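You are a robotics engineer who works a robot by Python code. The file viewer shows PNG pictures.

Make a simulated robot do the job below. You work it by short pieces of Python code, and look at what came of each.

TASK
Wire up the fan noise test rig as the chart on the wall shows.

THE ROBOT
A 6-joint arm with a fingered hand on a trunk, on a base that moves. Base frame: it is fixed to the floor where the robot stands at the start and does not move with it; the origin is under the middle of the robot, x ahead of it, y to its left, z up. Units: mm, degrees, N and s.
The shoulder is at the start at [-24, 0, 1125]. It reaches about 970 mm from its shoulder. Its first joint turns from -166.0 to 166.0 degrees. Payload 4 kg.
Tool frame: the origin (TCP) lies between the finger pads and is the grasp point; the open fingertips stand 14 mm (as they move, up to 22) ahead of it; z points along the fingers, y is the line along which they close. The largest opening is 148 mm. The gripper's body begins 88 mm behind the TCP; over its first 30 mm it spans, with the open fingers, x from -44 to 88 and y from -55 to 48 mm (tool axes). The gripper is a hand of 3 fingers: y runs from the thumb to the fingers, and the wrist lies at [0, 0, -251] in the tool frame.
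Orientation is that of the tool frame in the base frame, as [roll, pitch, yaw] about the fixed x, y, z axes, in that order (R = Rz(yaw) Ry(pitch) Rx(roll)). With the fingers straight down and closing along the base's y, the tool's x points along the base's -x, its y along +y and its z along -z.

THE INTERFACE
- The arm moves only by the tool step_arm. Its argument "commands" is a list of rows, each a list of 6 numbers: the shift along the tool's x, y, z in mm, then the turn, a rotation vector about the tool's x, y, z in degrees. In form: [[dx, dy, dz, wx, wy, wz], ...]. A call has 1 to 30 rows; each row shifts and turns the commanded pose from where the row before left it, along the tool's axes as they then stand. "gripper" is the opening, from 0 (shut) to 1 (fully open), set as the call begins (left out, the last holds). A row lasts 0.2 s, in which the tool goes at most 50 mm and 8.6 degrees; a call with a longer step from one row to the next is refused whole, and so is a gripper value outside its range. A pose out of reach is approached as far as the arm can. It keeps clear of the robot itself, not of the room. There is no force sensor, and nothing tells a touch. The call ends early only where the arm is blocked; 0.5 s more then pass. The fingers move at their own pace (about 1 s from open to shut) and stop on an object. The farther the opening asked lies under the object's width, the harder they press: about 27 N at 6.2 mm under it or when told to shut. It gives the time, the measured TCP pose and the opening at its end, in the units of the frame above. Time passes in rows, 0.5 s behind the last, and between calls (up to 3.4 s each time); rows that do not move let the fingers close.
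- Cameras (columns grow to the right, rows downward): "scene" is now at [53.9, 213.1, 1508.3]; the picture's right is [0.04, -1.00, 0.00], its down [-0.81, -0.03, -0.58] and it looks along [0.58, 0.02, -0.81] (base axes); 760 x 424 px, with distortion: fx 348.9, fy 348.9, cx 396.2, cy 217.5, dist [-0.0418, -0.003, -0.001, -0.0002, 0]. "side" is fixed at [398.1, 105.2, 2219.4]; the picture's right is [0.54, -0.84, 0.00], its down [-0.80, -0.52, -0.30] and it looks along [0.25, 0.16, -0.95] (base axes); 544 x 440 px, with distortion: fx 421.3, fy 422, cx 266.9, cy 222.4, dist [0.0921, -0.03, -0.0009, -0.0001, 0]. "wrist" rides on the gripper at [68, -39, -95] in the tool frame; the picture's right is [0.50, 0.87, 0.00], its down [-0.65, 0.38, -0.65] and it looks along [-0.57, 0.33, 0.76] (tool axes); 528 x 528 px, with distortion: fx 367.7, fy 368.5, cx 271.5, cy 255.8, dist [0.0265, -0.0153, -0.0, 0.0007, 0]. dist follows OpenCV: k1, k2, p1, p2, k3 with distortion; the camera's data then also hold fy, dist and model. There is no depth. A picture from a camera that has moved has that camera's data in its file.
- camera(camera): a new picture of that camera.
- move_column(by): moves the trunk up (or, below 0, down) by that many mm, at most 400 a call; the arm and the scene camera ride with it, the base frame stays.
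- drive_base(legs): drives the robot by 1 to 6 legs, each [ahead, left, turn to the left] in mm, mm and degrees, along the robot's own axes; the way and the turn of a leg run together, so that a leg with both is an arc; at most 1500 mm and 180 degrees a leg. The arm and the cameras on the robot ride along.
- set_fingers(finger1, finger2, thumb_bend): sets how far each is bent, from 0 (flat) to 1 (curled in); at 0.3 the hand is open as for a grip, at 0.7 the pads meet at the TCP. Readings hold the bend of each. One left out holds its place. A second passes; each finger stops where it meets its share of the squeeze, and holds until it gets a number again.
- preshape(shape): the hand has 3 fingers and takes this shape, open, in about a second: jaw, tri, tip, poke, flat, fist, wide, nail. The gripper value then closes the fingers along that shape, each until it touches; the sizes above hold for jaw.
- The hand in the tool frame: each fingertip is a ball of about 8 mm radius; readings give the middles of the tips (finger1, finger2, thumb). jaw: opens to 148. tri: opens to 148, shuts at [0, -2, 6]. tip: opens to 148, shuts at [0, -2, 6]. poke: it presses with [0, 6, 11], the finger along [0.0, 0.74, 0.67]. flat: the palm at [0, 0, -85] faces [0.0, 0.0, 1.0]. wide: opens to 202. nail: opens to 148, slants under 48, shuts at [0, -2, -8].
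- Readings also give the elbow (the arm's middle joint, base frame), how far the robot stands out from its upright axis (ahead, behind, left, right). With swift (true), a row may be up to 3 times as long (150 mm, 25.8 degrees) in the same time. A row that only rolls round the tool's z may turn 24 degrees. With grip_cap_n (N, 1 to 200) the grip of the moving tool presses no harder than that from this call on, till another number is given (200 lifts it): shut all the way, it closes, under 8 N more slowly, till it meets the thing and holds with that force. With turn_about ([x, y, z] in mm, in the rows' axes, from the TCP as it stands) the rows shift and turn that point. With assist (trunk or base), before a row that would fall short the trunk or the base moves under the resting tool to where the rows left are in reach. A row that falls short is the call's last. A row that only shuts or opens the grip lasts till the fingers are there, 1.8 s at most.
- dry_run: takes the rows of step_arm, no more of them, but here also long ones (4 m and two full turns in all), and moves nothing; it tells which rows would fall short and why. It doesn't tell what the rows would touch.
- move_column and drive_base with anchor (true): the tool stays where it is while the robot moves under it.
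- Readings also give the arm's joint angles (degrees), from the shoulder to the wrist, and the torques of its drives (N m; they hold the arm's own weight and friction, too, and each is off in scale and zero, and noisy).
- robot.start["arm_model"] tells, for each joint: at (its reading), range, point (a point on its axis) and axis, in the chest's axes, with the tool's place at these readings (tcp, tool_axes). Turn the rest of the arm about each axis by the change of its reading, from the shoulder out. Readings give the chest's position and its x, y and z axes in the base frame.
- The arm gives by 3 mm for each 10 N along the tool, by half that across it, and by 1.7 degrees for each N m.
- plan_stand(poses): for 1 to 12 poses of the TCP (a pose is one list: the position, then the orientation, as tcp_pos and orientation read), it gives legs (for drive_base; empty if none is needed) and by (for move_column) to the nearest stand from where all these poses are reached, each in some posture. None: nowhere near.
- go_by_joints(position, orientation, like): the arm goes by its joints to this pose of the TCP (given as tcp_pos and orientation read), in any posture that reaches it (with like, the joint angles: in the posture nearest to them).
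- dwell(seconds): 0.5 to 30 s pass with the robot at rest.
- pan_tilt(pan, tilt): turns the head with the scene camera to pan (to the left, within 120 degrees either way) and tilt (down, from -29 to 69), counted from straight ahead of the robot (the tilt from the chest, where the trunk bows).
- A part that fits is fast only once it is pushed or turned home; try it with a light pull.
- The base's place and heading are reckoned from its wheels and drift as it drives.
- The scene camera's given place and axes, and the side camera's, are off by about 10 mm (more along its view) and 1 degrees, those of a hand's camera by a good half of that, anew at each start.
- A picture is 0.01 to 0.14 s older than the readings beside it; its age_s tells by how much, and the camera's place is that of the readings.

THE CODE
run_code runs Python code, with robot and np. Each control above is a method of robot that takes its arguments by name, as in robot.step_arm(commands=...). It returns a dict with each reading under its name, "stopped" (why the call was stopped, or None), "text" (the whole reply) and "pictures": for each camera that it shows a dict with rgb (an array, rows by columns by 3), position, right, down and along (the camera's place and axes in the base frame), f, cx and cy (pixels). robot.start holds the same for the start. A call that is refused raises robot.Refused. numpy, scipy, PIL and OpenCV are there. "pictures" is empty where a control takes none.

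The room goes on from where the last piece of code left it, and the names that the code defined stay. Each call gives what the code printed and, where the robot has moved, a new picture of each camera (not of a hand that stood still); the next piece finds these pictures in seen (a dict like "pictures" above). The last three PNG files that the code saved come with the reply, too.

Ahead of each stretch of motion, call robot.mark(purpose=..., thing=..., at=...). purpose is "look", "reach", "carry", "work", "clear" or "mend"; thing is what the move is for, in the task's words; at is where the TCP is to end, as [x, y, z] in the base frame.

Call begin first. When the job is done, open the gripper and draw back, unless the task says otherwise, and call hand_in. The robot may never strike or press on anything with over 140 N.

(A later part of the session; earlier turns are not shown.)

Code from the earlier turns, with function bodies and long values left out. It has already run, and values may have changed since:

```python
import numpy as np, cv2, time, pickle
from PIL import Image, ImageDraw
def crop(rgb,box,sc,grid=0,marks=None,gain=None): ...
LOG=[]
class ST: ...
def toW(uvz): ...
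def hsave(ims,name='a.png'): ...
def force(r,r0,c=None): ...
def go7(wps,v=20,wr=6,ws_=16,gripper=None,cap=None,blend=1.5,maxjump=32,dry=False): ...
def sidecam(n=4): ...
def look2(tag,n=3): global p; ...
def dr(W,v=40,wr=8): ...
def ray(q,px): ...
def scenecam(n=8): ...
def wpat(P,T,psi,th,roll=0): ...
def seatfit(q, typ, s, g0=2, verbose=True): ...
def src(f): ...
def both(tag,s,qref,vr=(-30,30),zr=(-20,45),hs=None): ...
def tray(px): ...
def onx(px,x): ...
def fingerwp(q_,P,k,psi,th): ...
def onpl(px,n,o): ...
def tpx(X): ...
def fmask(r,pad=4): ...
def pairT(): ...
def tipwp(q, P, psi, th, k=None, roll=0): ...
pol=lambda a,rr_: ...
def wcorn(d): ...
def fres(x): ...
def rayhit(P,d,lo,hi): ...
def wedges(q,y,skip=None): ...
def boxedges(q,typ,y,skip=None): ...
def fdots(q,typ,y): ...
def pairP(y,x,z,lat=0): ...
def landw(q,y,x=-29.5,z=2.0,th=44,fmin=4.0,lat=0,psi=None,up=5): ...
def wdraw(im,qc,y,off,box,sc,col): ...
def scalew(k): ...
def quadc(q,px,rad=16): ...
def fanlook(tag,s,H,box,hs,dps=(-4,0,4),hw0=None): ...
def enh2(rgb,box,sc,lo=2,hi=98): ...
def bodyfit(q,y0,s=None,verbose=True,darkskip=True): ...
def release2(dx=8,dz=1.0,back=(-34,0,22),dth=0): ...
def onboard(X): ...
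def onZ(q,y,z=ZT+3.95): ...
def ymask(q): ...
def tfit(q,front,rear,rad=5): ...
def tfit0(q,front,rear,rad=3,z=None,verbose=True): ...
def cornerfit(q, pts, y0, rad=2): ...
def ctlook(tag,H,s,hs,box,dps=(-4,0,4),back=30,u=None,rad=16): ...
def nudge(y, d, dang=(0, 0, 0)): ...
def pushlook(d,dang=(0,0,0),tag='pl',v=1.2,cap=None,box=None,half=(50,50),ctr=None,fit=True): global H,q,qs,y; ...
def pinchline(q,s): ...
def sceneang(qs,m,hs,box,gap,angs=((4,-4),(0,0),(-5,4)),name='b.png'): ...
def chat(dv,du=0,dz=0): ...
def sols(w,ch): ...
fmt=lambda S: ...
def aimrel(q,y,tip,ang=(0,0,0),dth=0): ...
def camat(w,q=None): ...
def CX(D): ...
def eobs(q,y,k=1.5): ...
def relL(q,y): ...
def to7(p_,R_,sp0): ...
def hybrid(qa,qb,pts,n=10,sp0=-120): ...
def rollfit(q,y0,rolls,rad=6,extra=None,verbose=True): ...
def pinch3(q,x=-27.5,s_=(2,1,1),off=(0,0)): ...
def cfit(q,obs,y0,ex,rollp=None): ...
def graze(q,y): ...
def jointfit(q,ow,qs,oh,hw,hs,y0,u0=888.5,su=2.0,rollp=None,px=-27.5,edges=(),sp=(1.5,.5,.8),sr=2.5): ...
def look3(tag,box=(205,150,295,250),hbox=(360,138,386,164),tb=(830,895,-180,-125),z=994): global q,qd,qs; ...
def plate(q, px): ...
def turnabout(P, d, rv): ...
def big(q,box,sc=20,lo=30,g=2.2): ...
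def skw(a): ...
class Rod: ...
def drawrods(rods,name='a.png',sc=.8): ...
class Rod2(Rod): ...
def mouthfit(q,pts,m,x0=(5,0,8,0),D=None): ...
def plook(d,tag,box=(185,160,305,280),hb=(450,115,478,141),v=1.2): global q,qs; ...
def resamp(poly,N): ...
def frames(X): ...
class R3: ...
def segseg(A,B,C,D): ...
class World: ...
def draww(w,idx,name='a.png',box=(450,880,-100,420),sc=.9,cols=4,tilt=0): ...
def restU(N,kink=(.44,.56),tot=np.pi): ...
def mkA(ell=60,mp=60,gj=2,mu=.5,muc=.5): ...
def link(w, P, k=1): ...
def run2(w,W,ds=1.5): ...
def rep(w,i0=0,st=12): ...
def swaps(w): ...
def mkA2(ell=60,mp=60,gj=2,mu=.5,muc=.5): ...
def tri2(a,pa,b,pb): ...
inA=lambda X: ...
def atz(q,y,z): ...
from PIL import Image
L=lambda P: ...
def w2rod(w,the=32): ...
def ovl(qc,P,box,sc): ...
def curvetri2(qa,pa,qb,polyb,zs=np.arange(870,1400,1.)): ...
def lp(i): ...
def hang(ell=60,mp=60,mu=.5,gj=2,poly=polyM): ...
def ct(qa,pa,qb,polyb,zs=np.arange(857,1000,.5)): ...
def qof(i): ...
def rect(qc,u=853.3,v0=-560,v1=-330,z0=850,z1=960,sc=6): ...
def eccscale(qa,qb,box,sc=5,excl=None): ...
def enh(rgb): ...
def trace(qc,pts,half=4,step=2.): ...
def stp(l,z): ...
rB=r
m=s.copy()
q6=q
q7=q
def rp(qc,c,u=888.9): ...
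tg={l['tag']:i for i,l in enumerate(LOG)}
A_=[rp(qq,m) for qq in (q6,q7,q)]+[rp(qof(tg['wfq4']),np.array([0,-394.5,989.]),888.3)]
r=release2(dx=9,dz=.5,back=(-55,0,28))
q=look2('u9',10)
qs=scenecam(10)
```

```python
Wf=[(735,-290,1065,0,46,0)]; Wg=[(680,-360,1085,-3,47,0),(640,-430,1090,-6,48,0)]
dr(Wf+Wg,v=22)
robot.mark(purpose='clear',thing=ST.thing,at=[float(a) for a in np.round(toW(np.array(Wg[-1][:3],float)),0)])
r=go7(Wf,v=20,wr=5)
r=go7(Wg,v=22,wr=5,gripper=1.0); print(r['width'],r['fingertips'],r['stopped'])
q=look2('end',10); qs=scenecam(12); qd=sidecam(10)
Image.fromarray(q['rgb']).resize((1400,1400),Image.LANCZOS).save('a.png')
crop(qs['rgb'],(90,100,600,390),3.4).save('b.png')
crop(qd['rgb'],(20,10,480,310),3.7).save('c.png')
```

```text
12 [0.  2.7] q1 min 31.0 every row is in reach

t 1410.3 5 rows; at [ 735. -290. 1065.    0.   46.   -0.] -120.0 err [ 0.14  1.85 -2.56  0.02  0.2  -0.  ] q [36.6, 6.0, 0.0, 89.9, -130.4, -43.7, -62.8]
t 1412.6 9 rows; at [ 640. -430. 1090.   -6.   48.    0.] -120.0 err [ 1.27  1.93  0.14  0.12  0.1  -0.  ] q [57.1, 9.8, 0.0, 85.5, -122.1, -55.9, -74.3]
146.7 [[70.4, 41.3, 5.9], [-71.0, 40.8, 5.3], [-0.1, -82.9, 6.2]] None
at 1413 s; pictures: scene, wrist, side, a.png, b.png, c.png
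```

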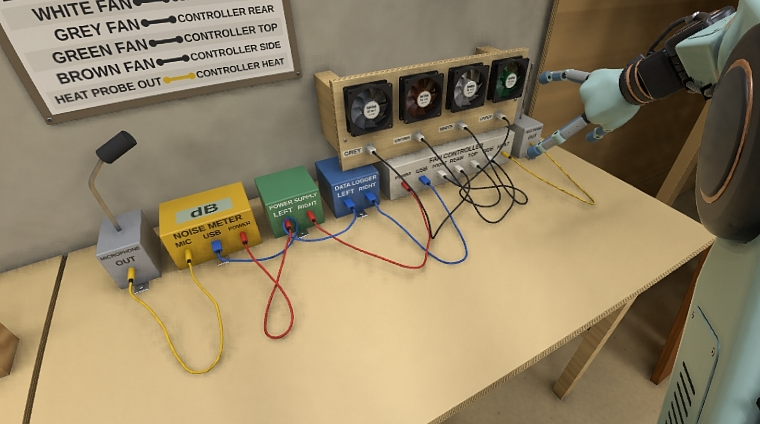

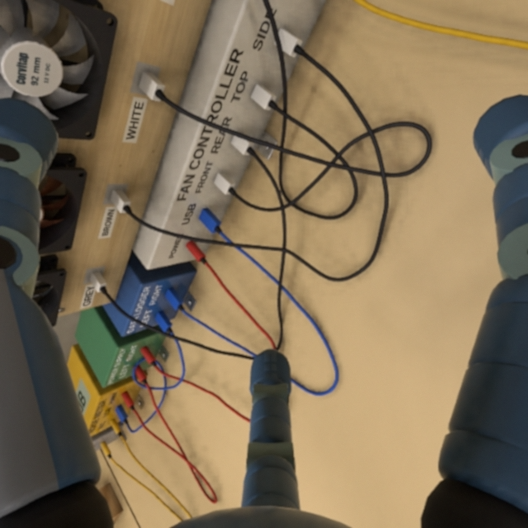

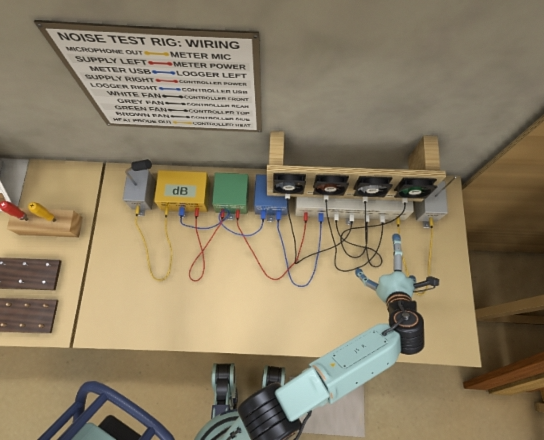

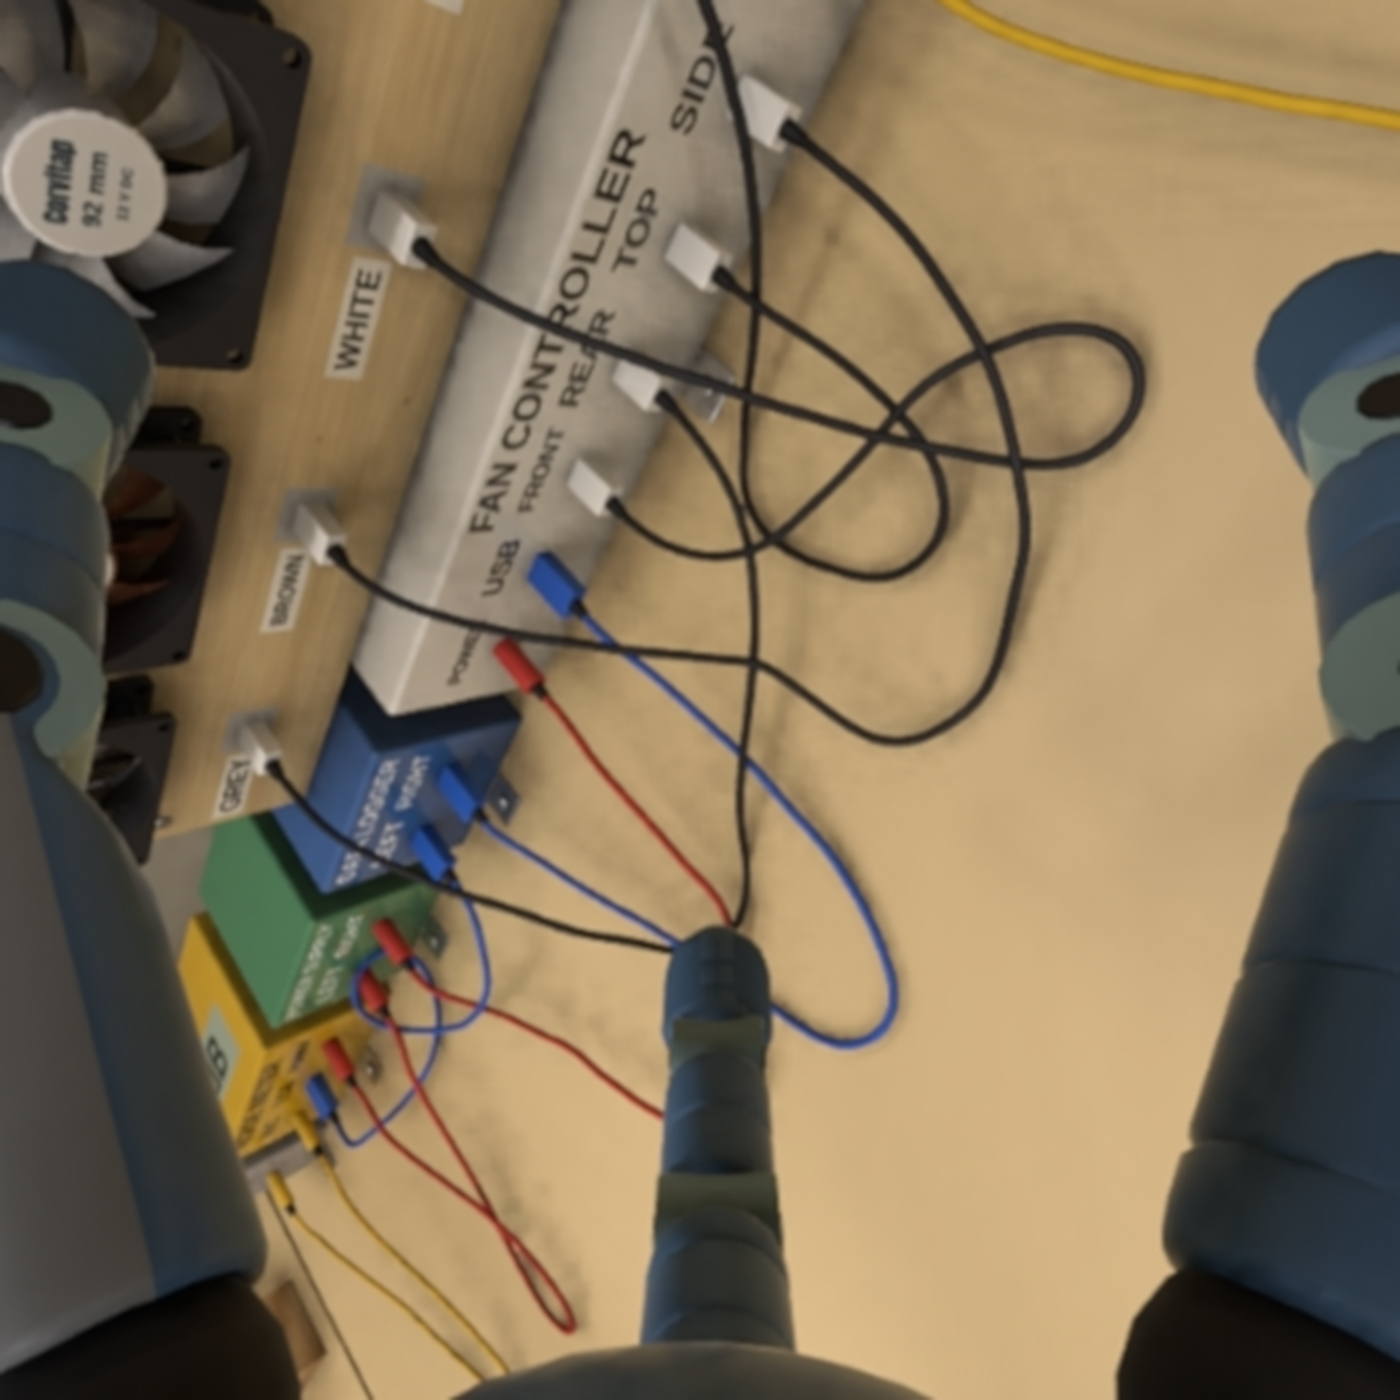

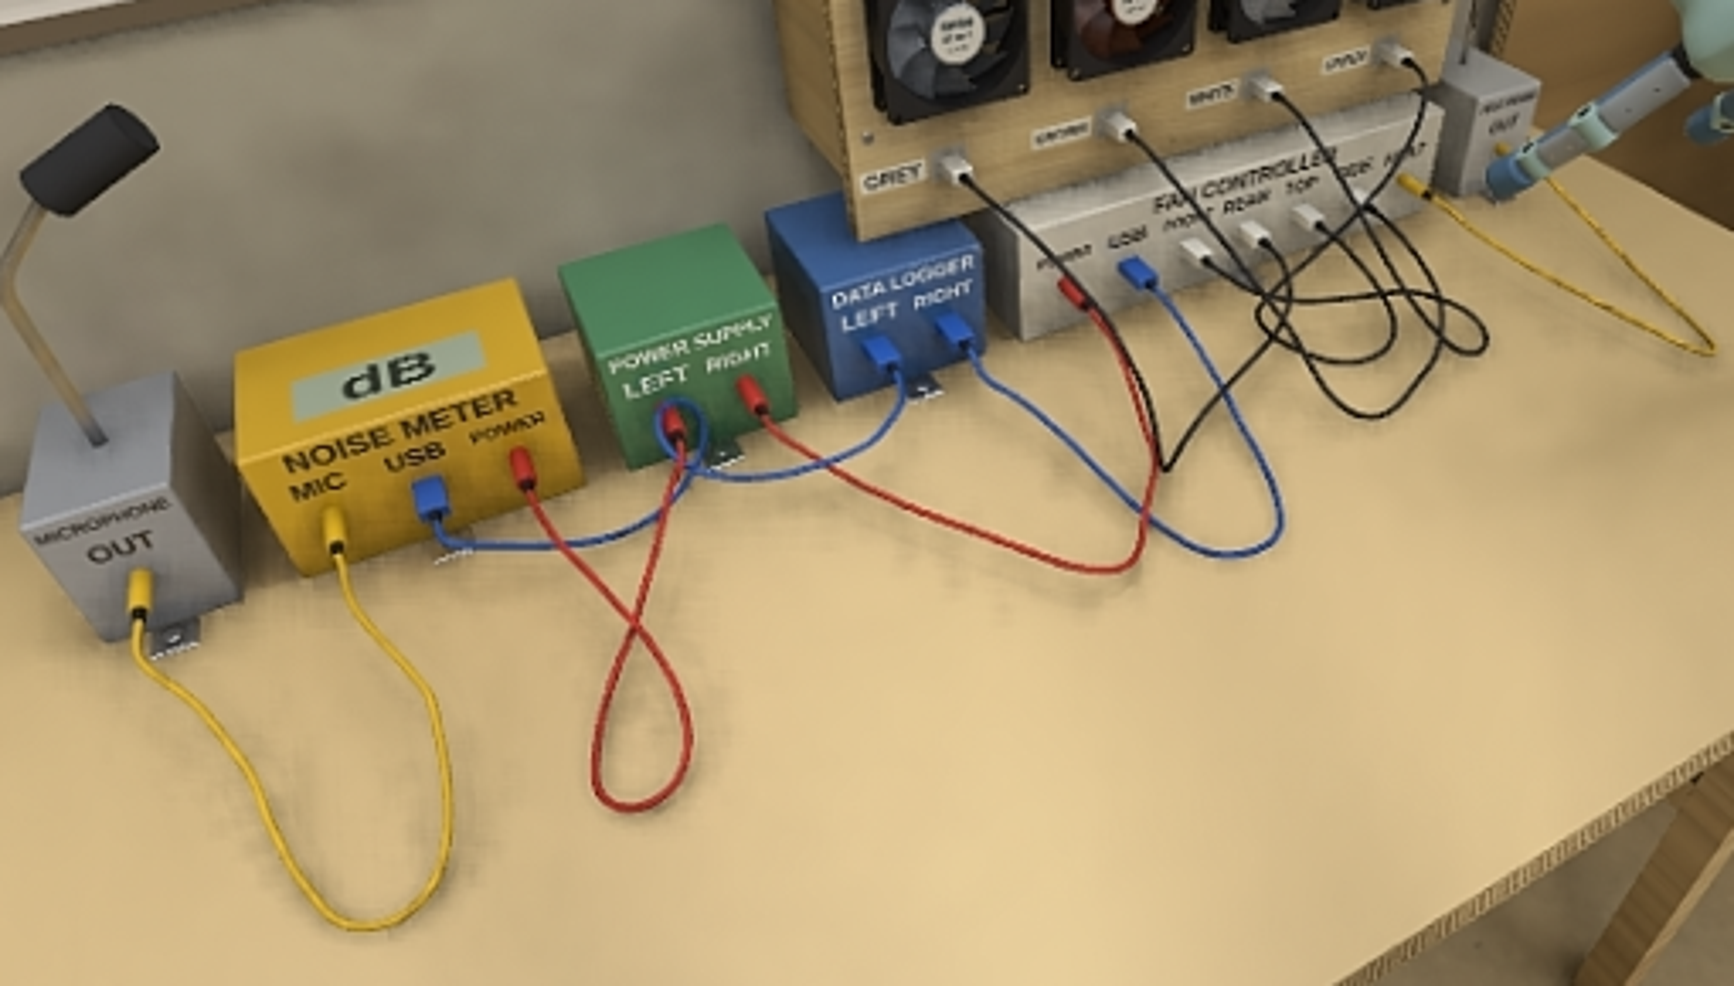

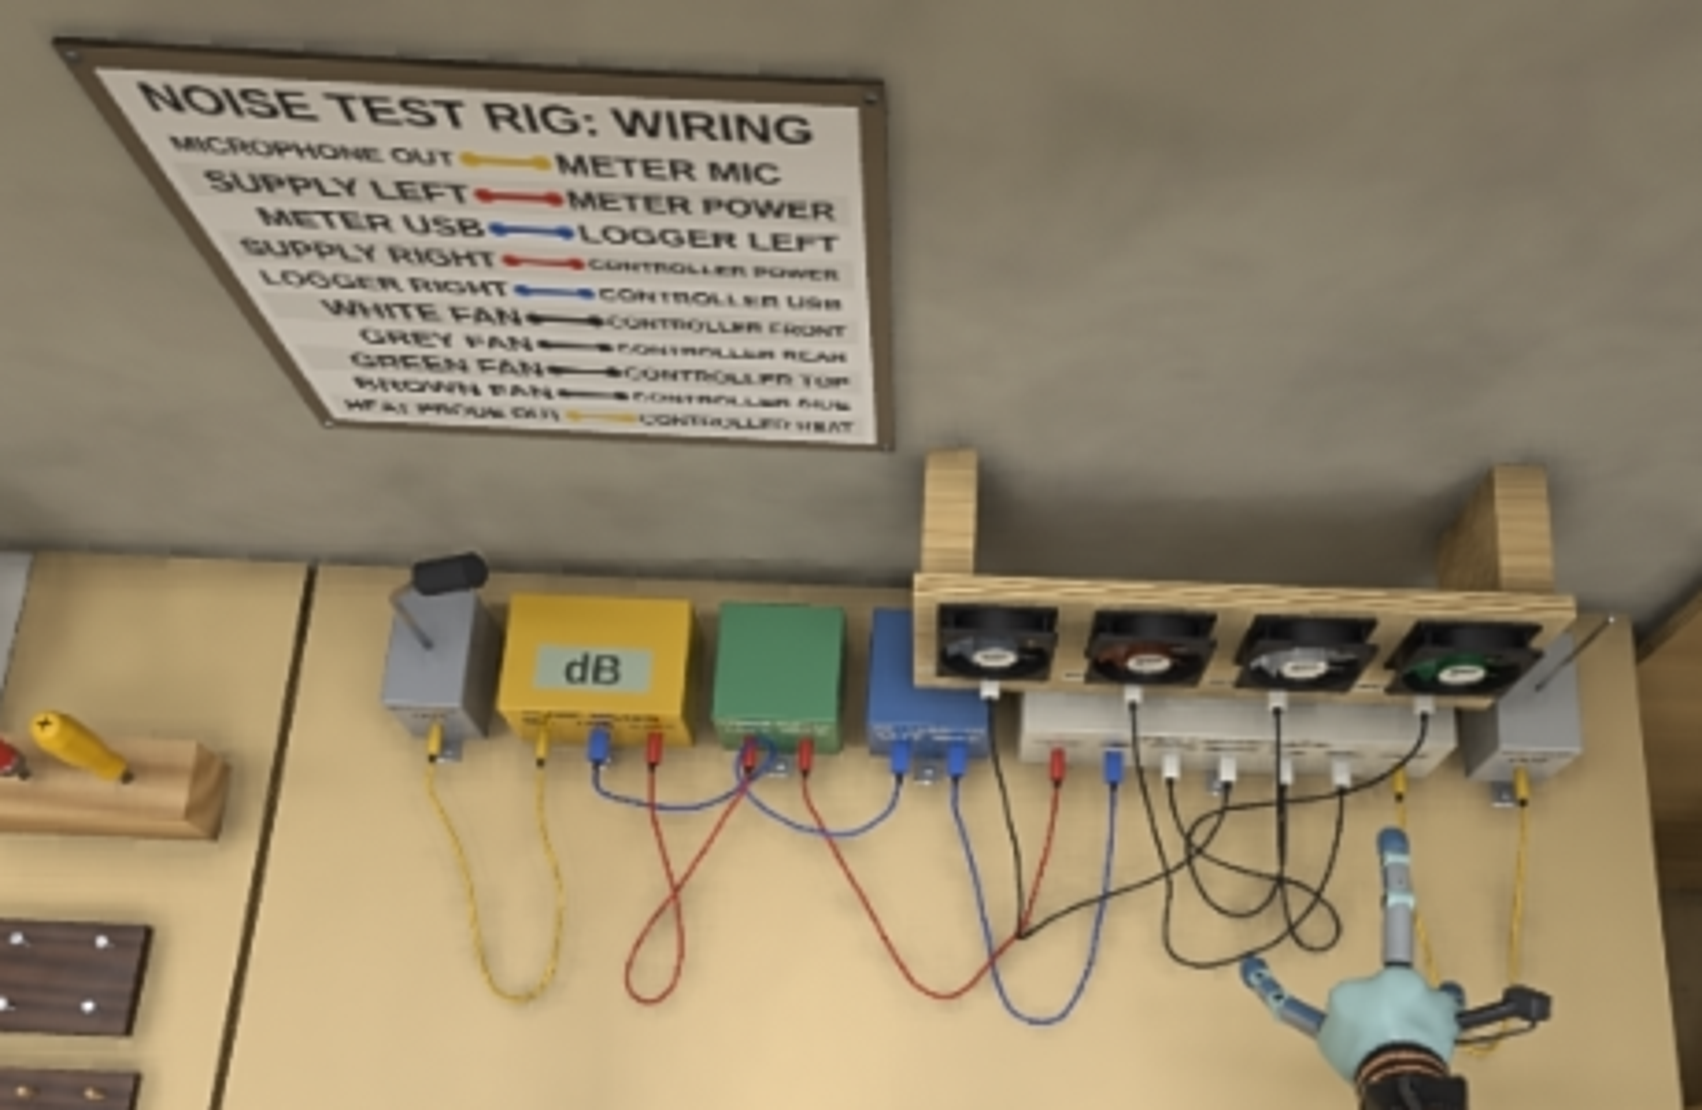

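```python
qs=scenecam(20); qd=sidecam(16)
C={'mic':(131,274),'mMIC':(188,255),'mUSB':(216,247),'mPWR':(243,238),'sL':(288,225),'sR':(311,217),'lL':(350,204),'lR':(371,198),'cPWR':(406,186),'cUSB':(424,180),
   'FRONT':(442,175),'REAR':(459,169),'TOP':(475,164),'SIDE':(490,159),'HEAT':(505,154),'probe':(535,146),'GREY':(371,149),'BROWN':(418,137),'WHITE':(462,126),'GREEN':(501,116)}
ims=[]
for k,(a,b) in C.items():
    im=crop(qs['rgb'],(a-13,b-13,a+13,b+13),13); ImageDraw.Draw(im).text((4,4),k,fill='white'); ims.append(np.array(im))
Image.fromarray(np.vstack([np.hstack(ims[i:i+5]) for i in range(0,20,5)])).save('a.png')
sides=[(i,l['tag']) for i,l in enumerate(LOG) if 'side' in l['pics']]; print(len(sides),sides[-12:])
tg={l['tag']:i for i,l in enumerate(LOG)}
hsave([crop(lp(tg['x1']),(290,0,430,220),4),crop(lp(tg['x2']),(390,80,528,240),5.5),crop(qd['rgb'],(385,188,450,235),12)],'b.png')
```

```text
4 [(0, 'start'), (1, 'low'), (2, 'drove'), (3, 'nail')]
at 1413 s; pictures: a.png
```

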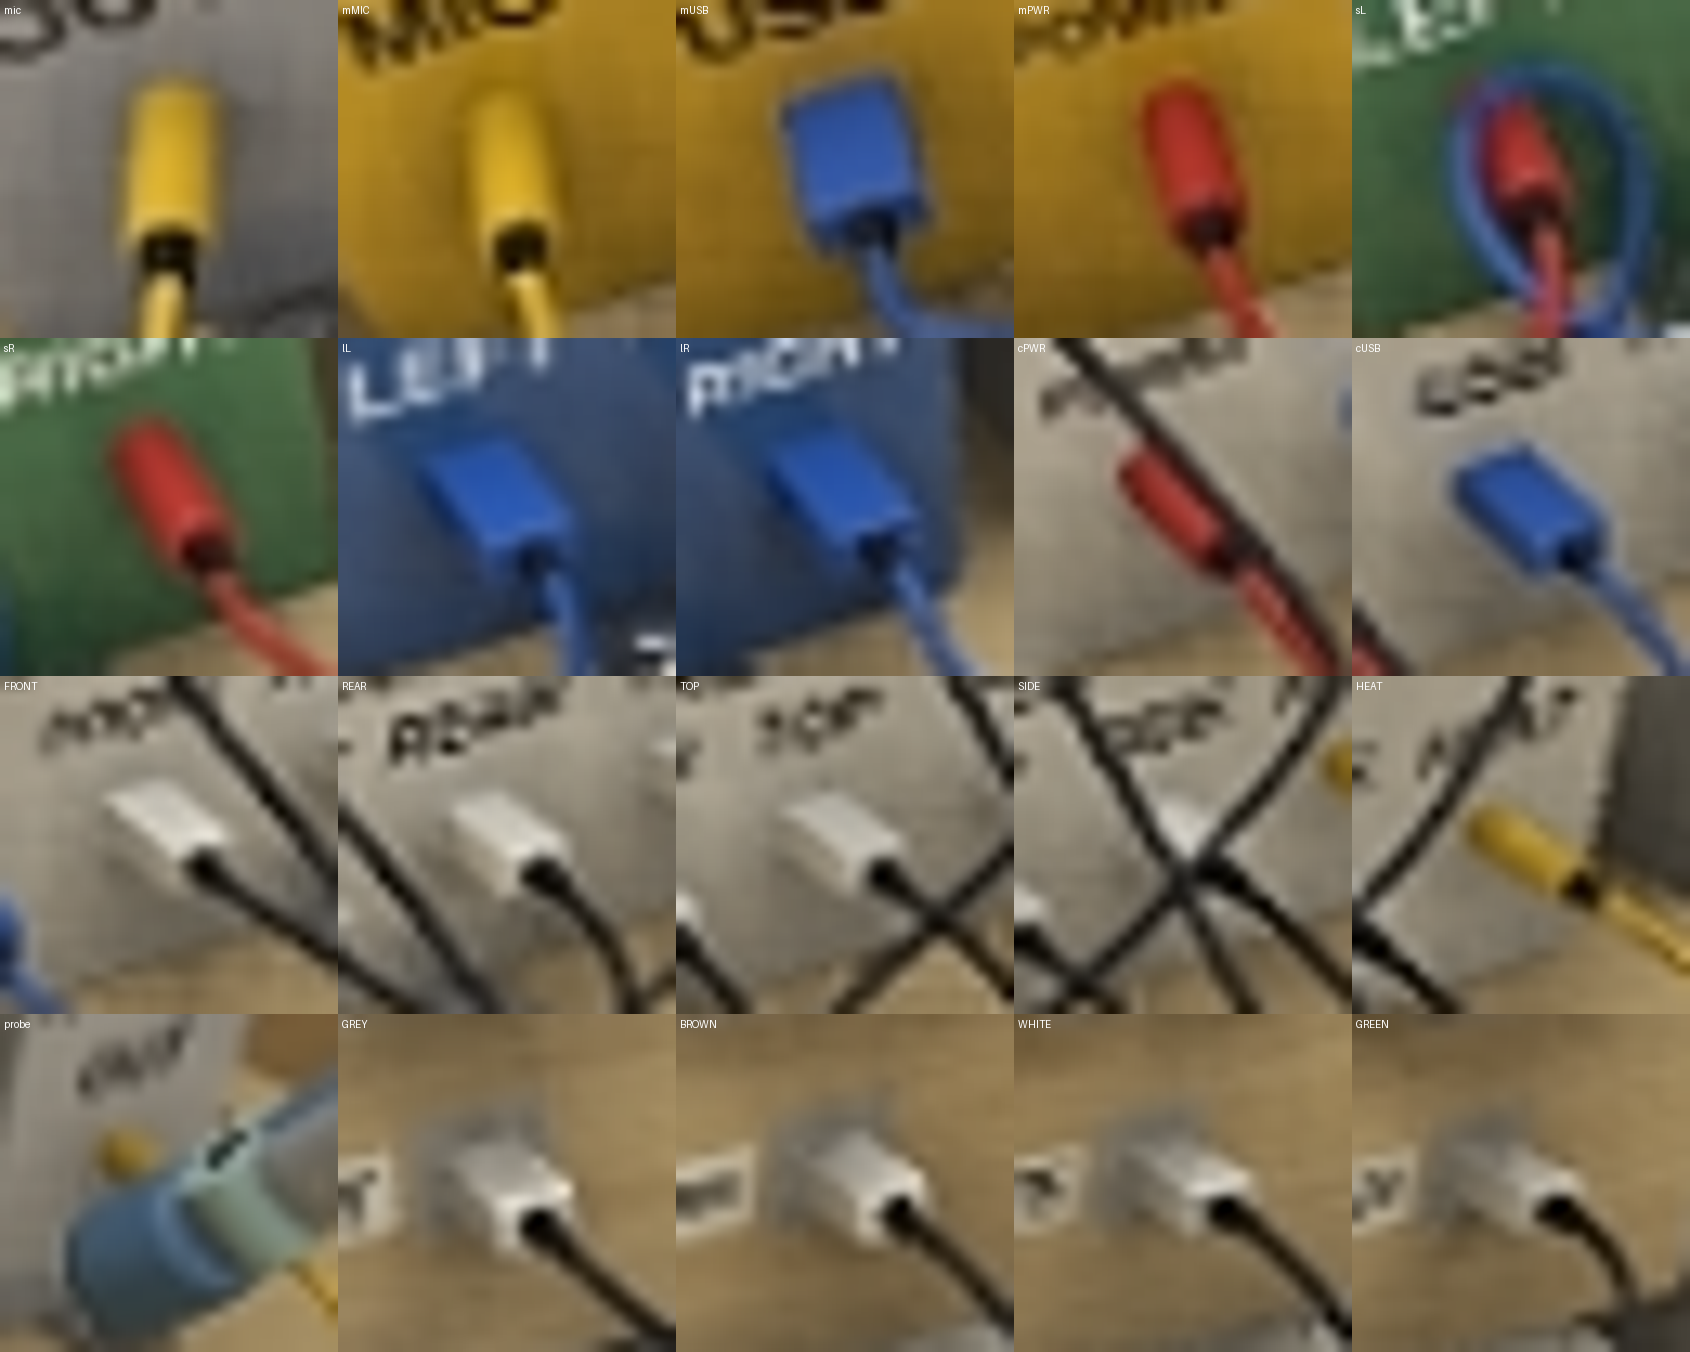

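```python
s0_=LOG[0]['pics']['side']['rgb']
A_=np.hstack([np.array(Image.fromarray(x).resize((870,704),Image.LANCZOS)) for x in (s0_,qd['rgb'])])
Image.fromarray(A_).save('final_compare.png')
ims=[crop(lp(tg['x1']),(290,0,430,220),3.6),crop(lp(tg['x2']),(390,80,528,240),4.95),crop(qd['rgb'],(395,188,445,240),15.2)]
hmin=min(im.size[1] for im in ims)
Image.fromarray(np.hstack([np.array(im)[:hmin] for im in ims])).save('final_plugs.png')
```

```text
at 1413 s; pictures: final_compare.png, final_plugs.png
```

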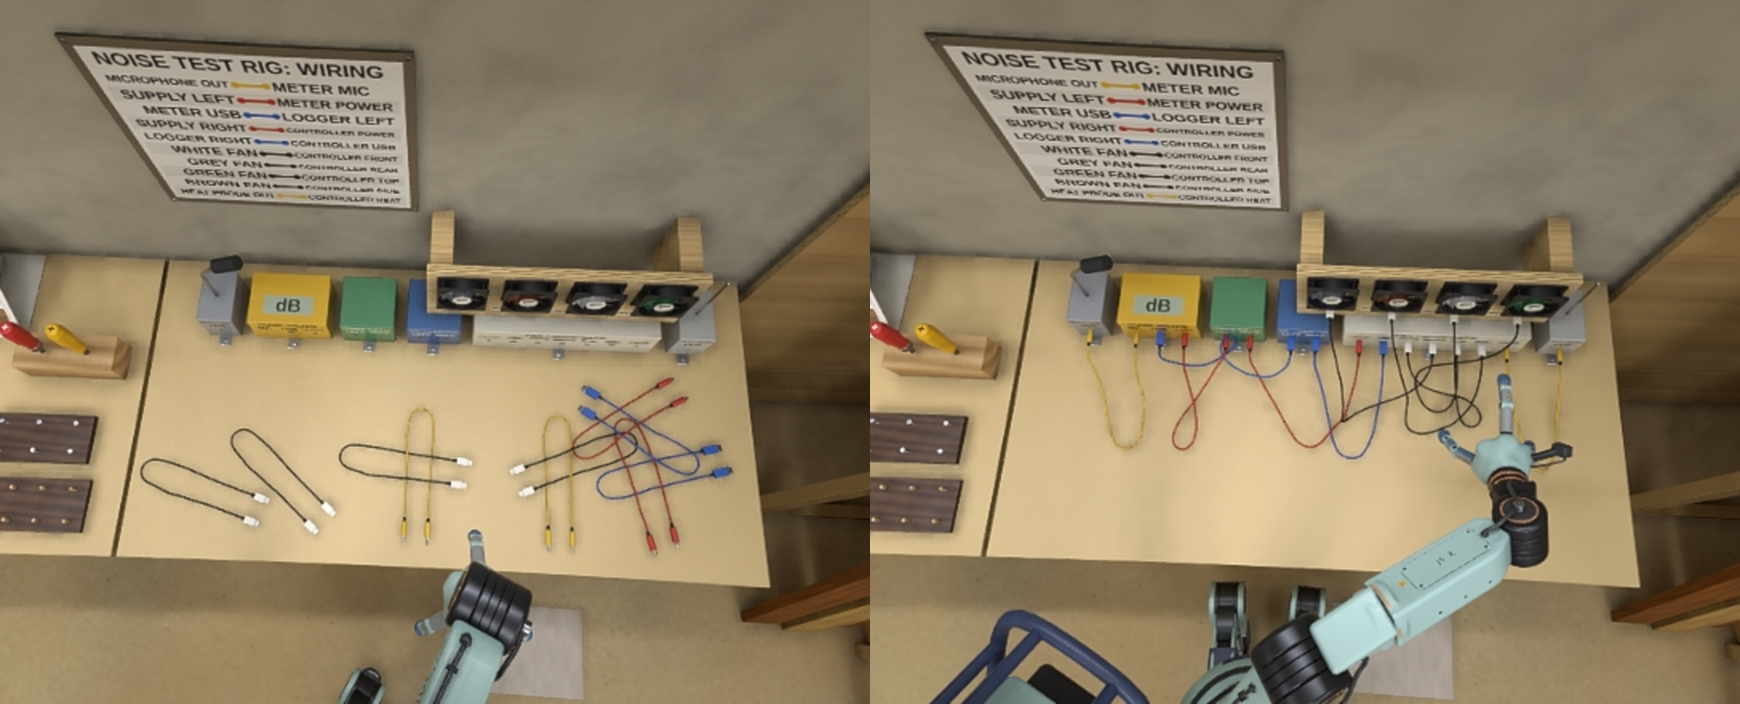

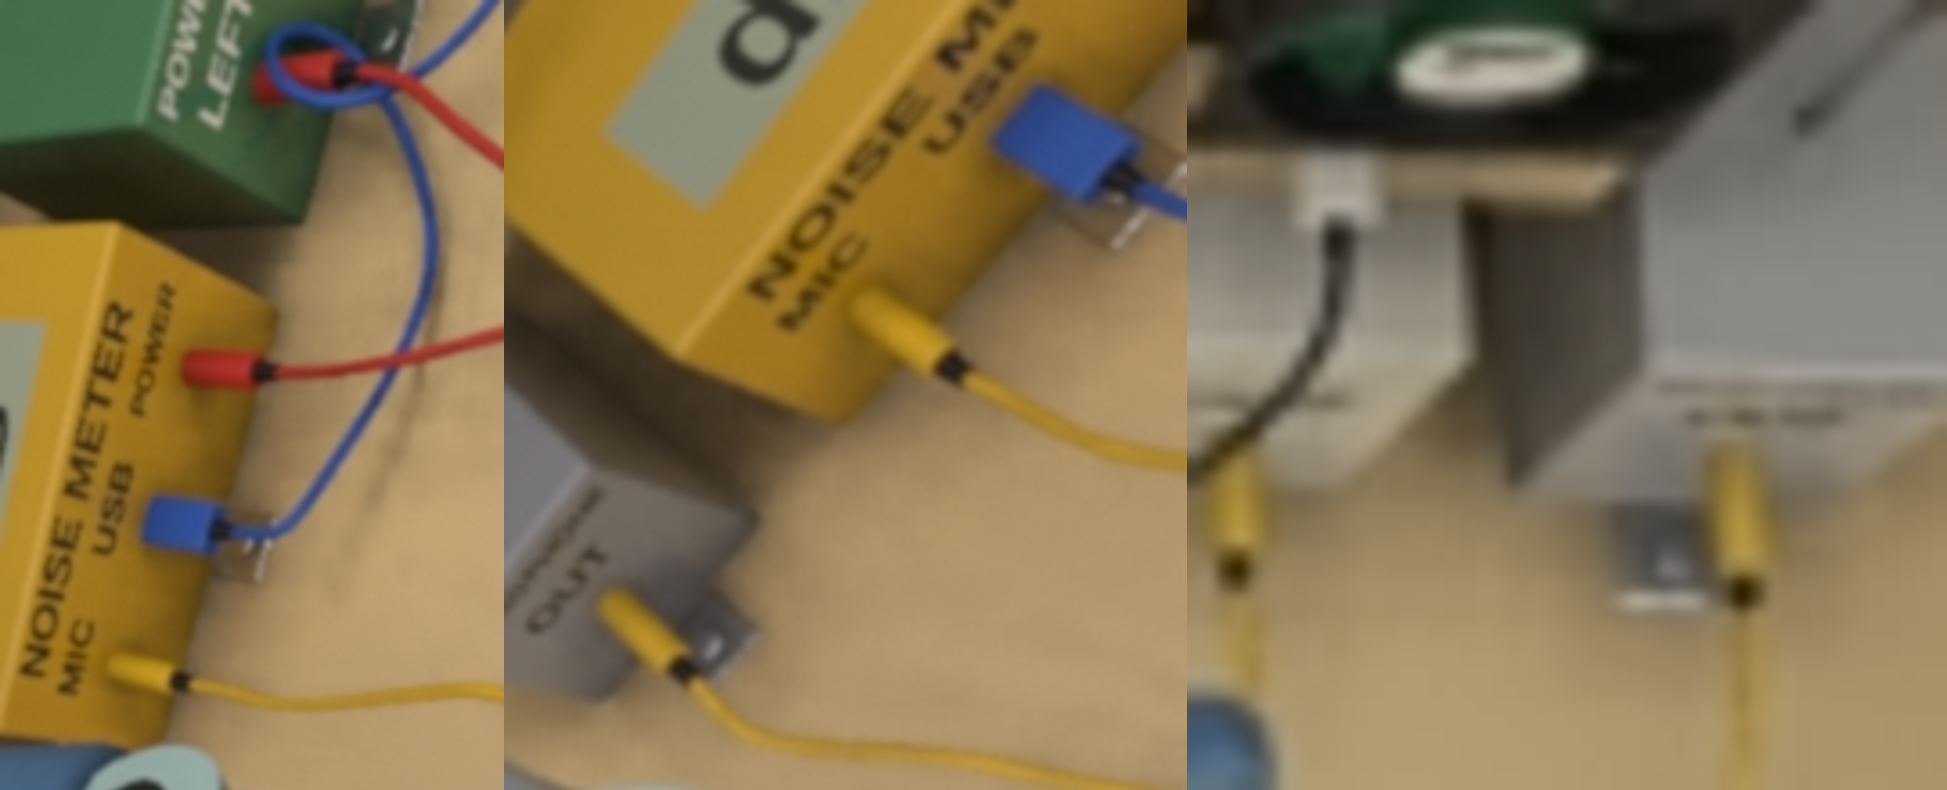

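Request:
hand_in()

```text
Handed in.
```

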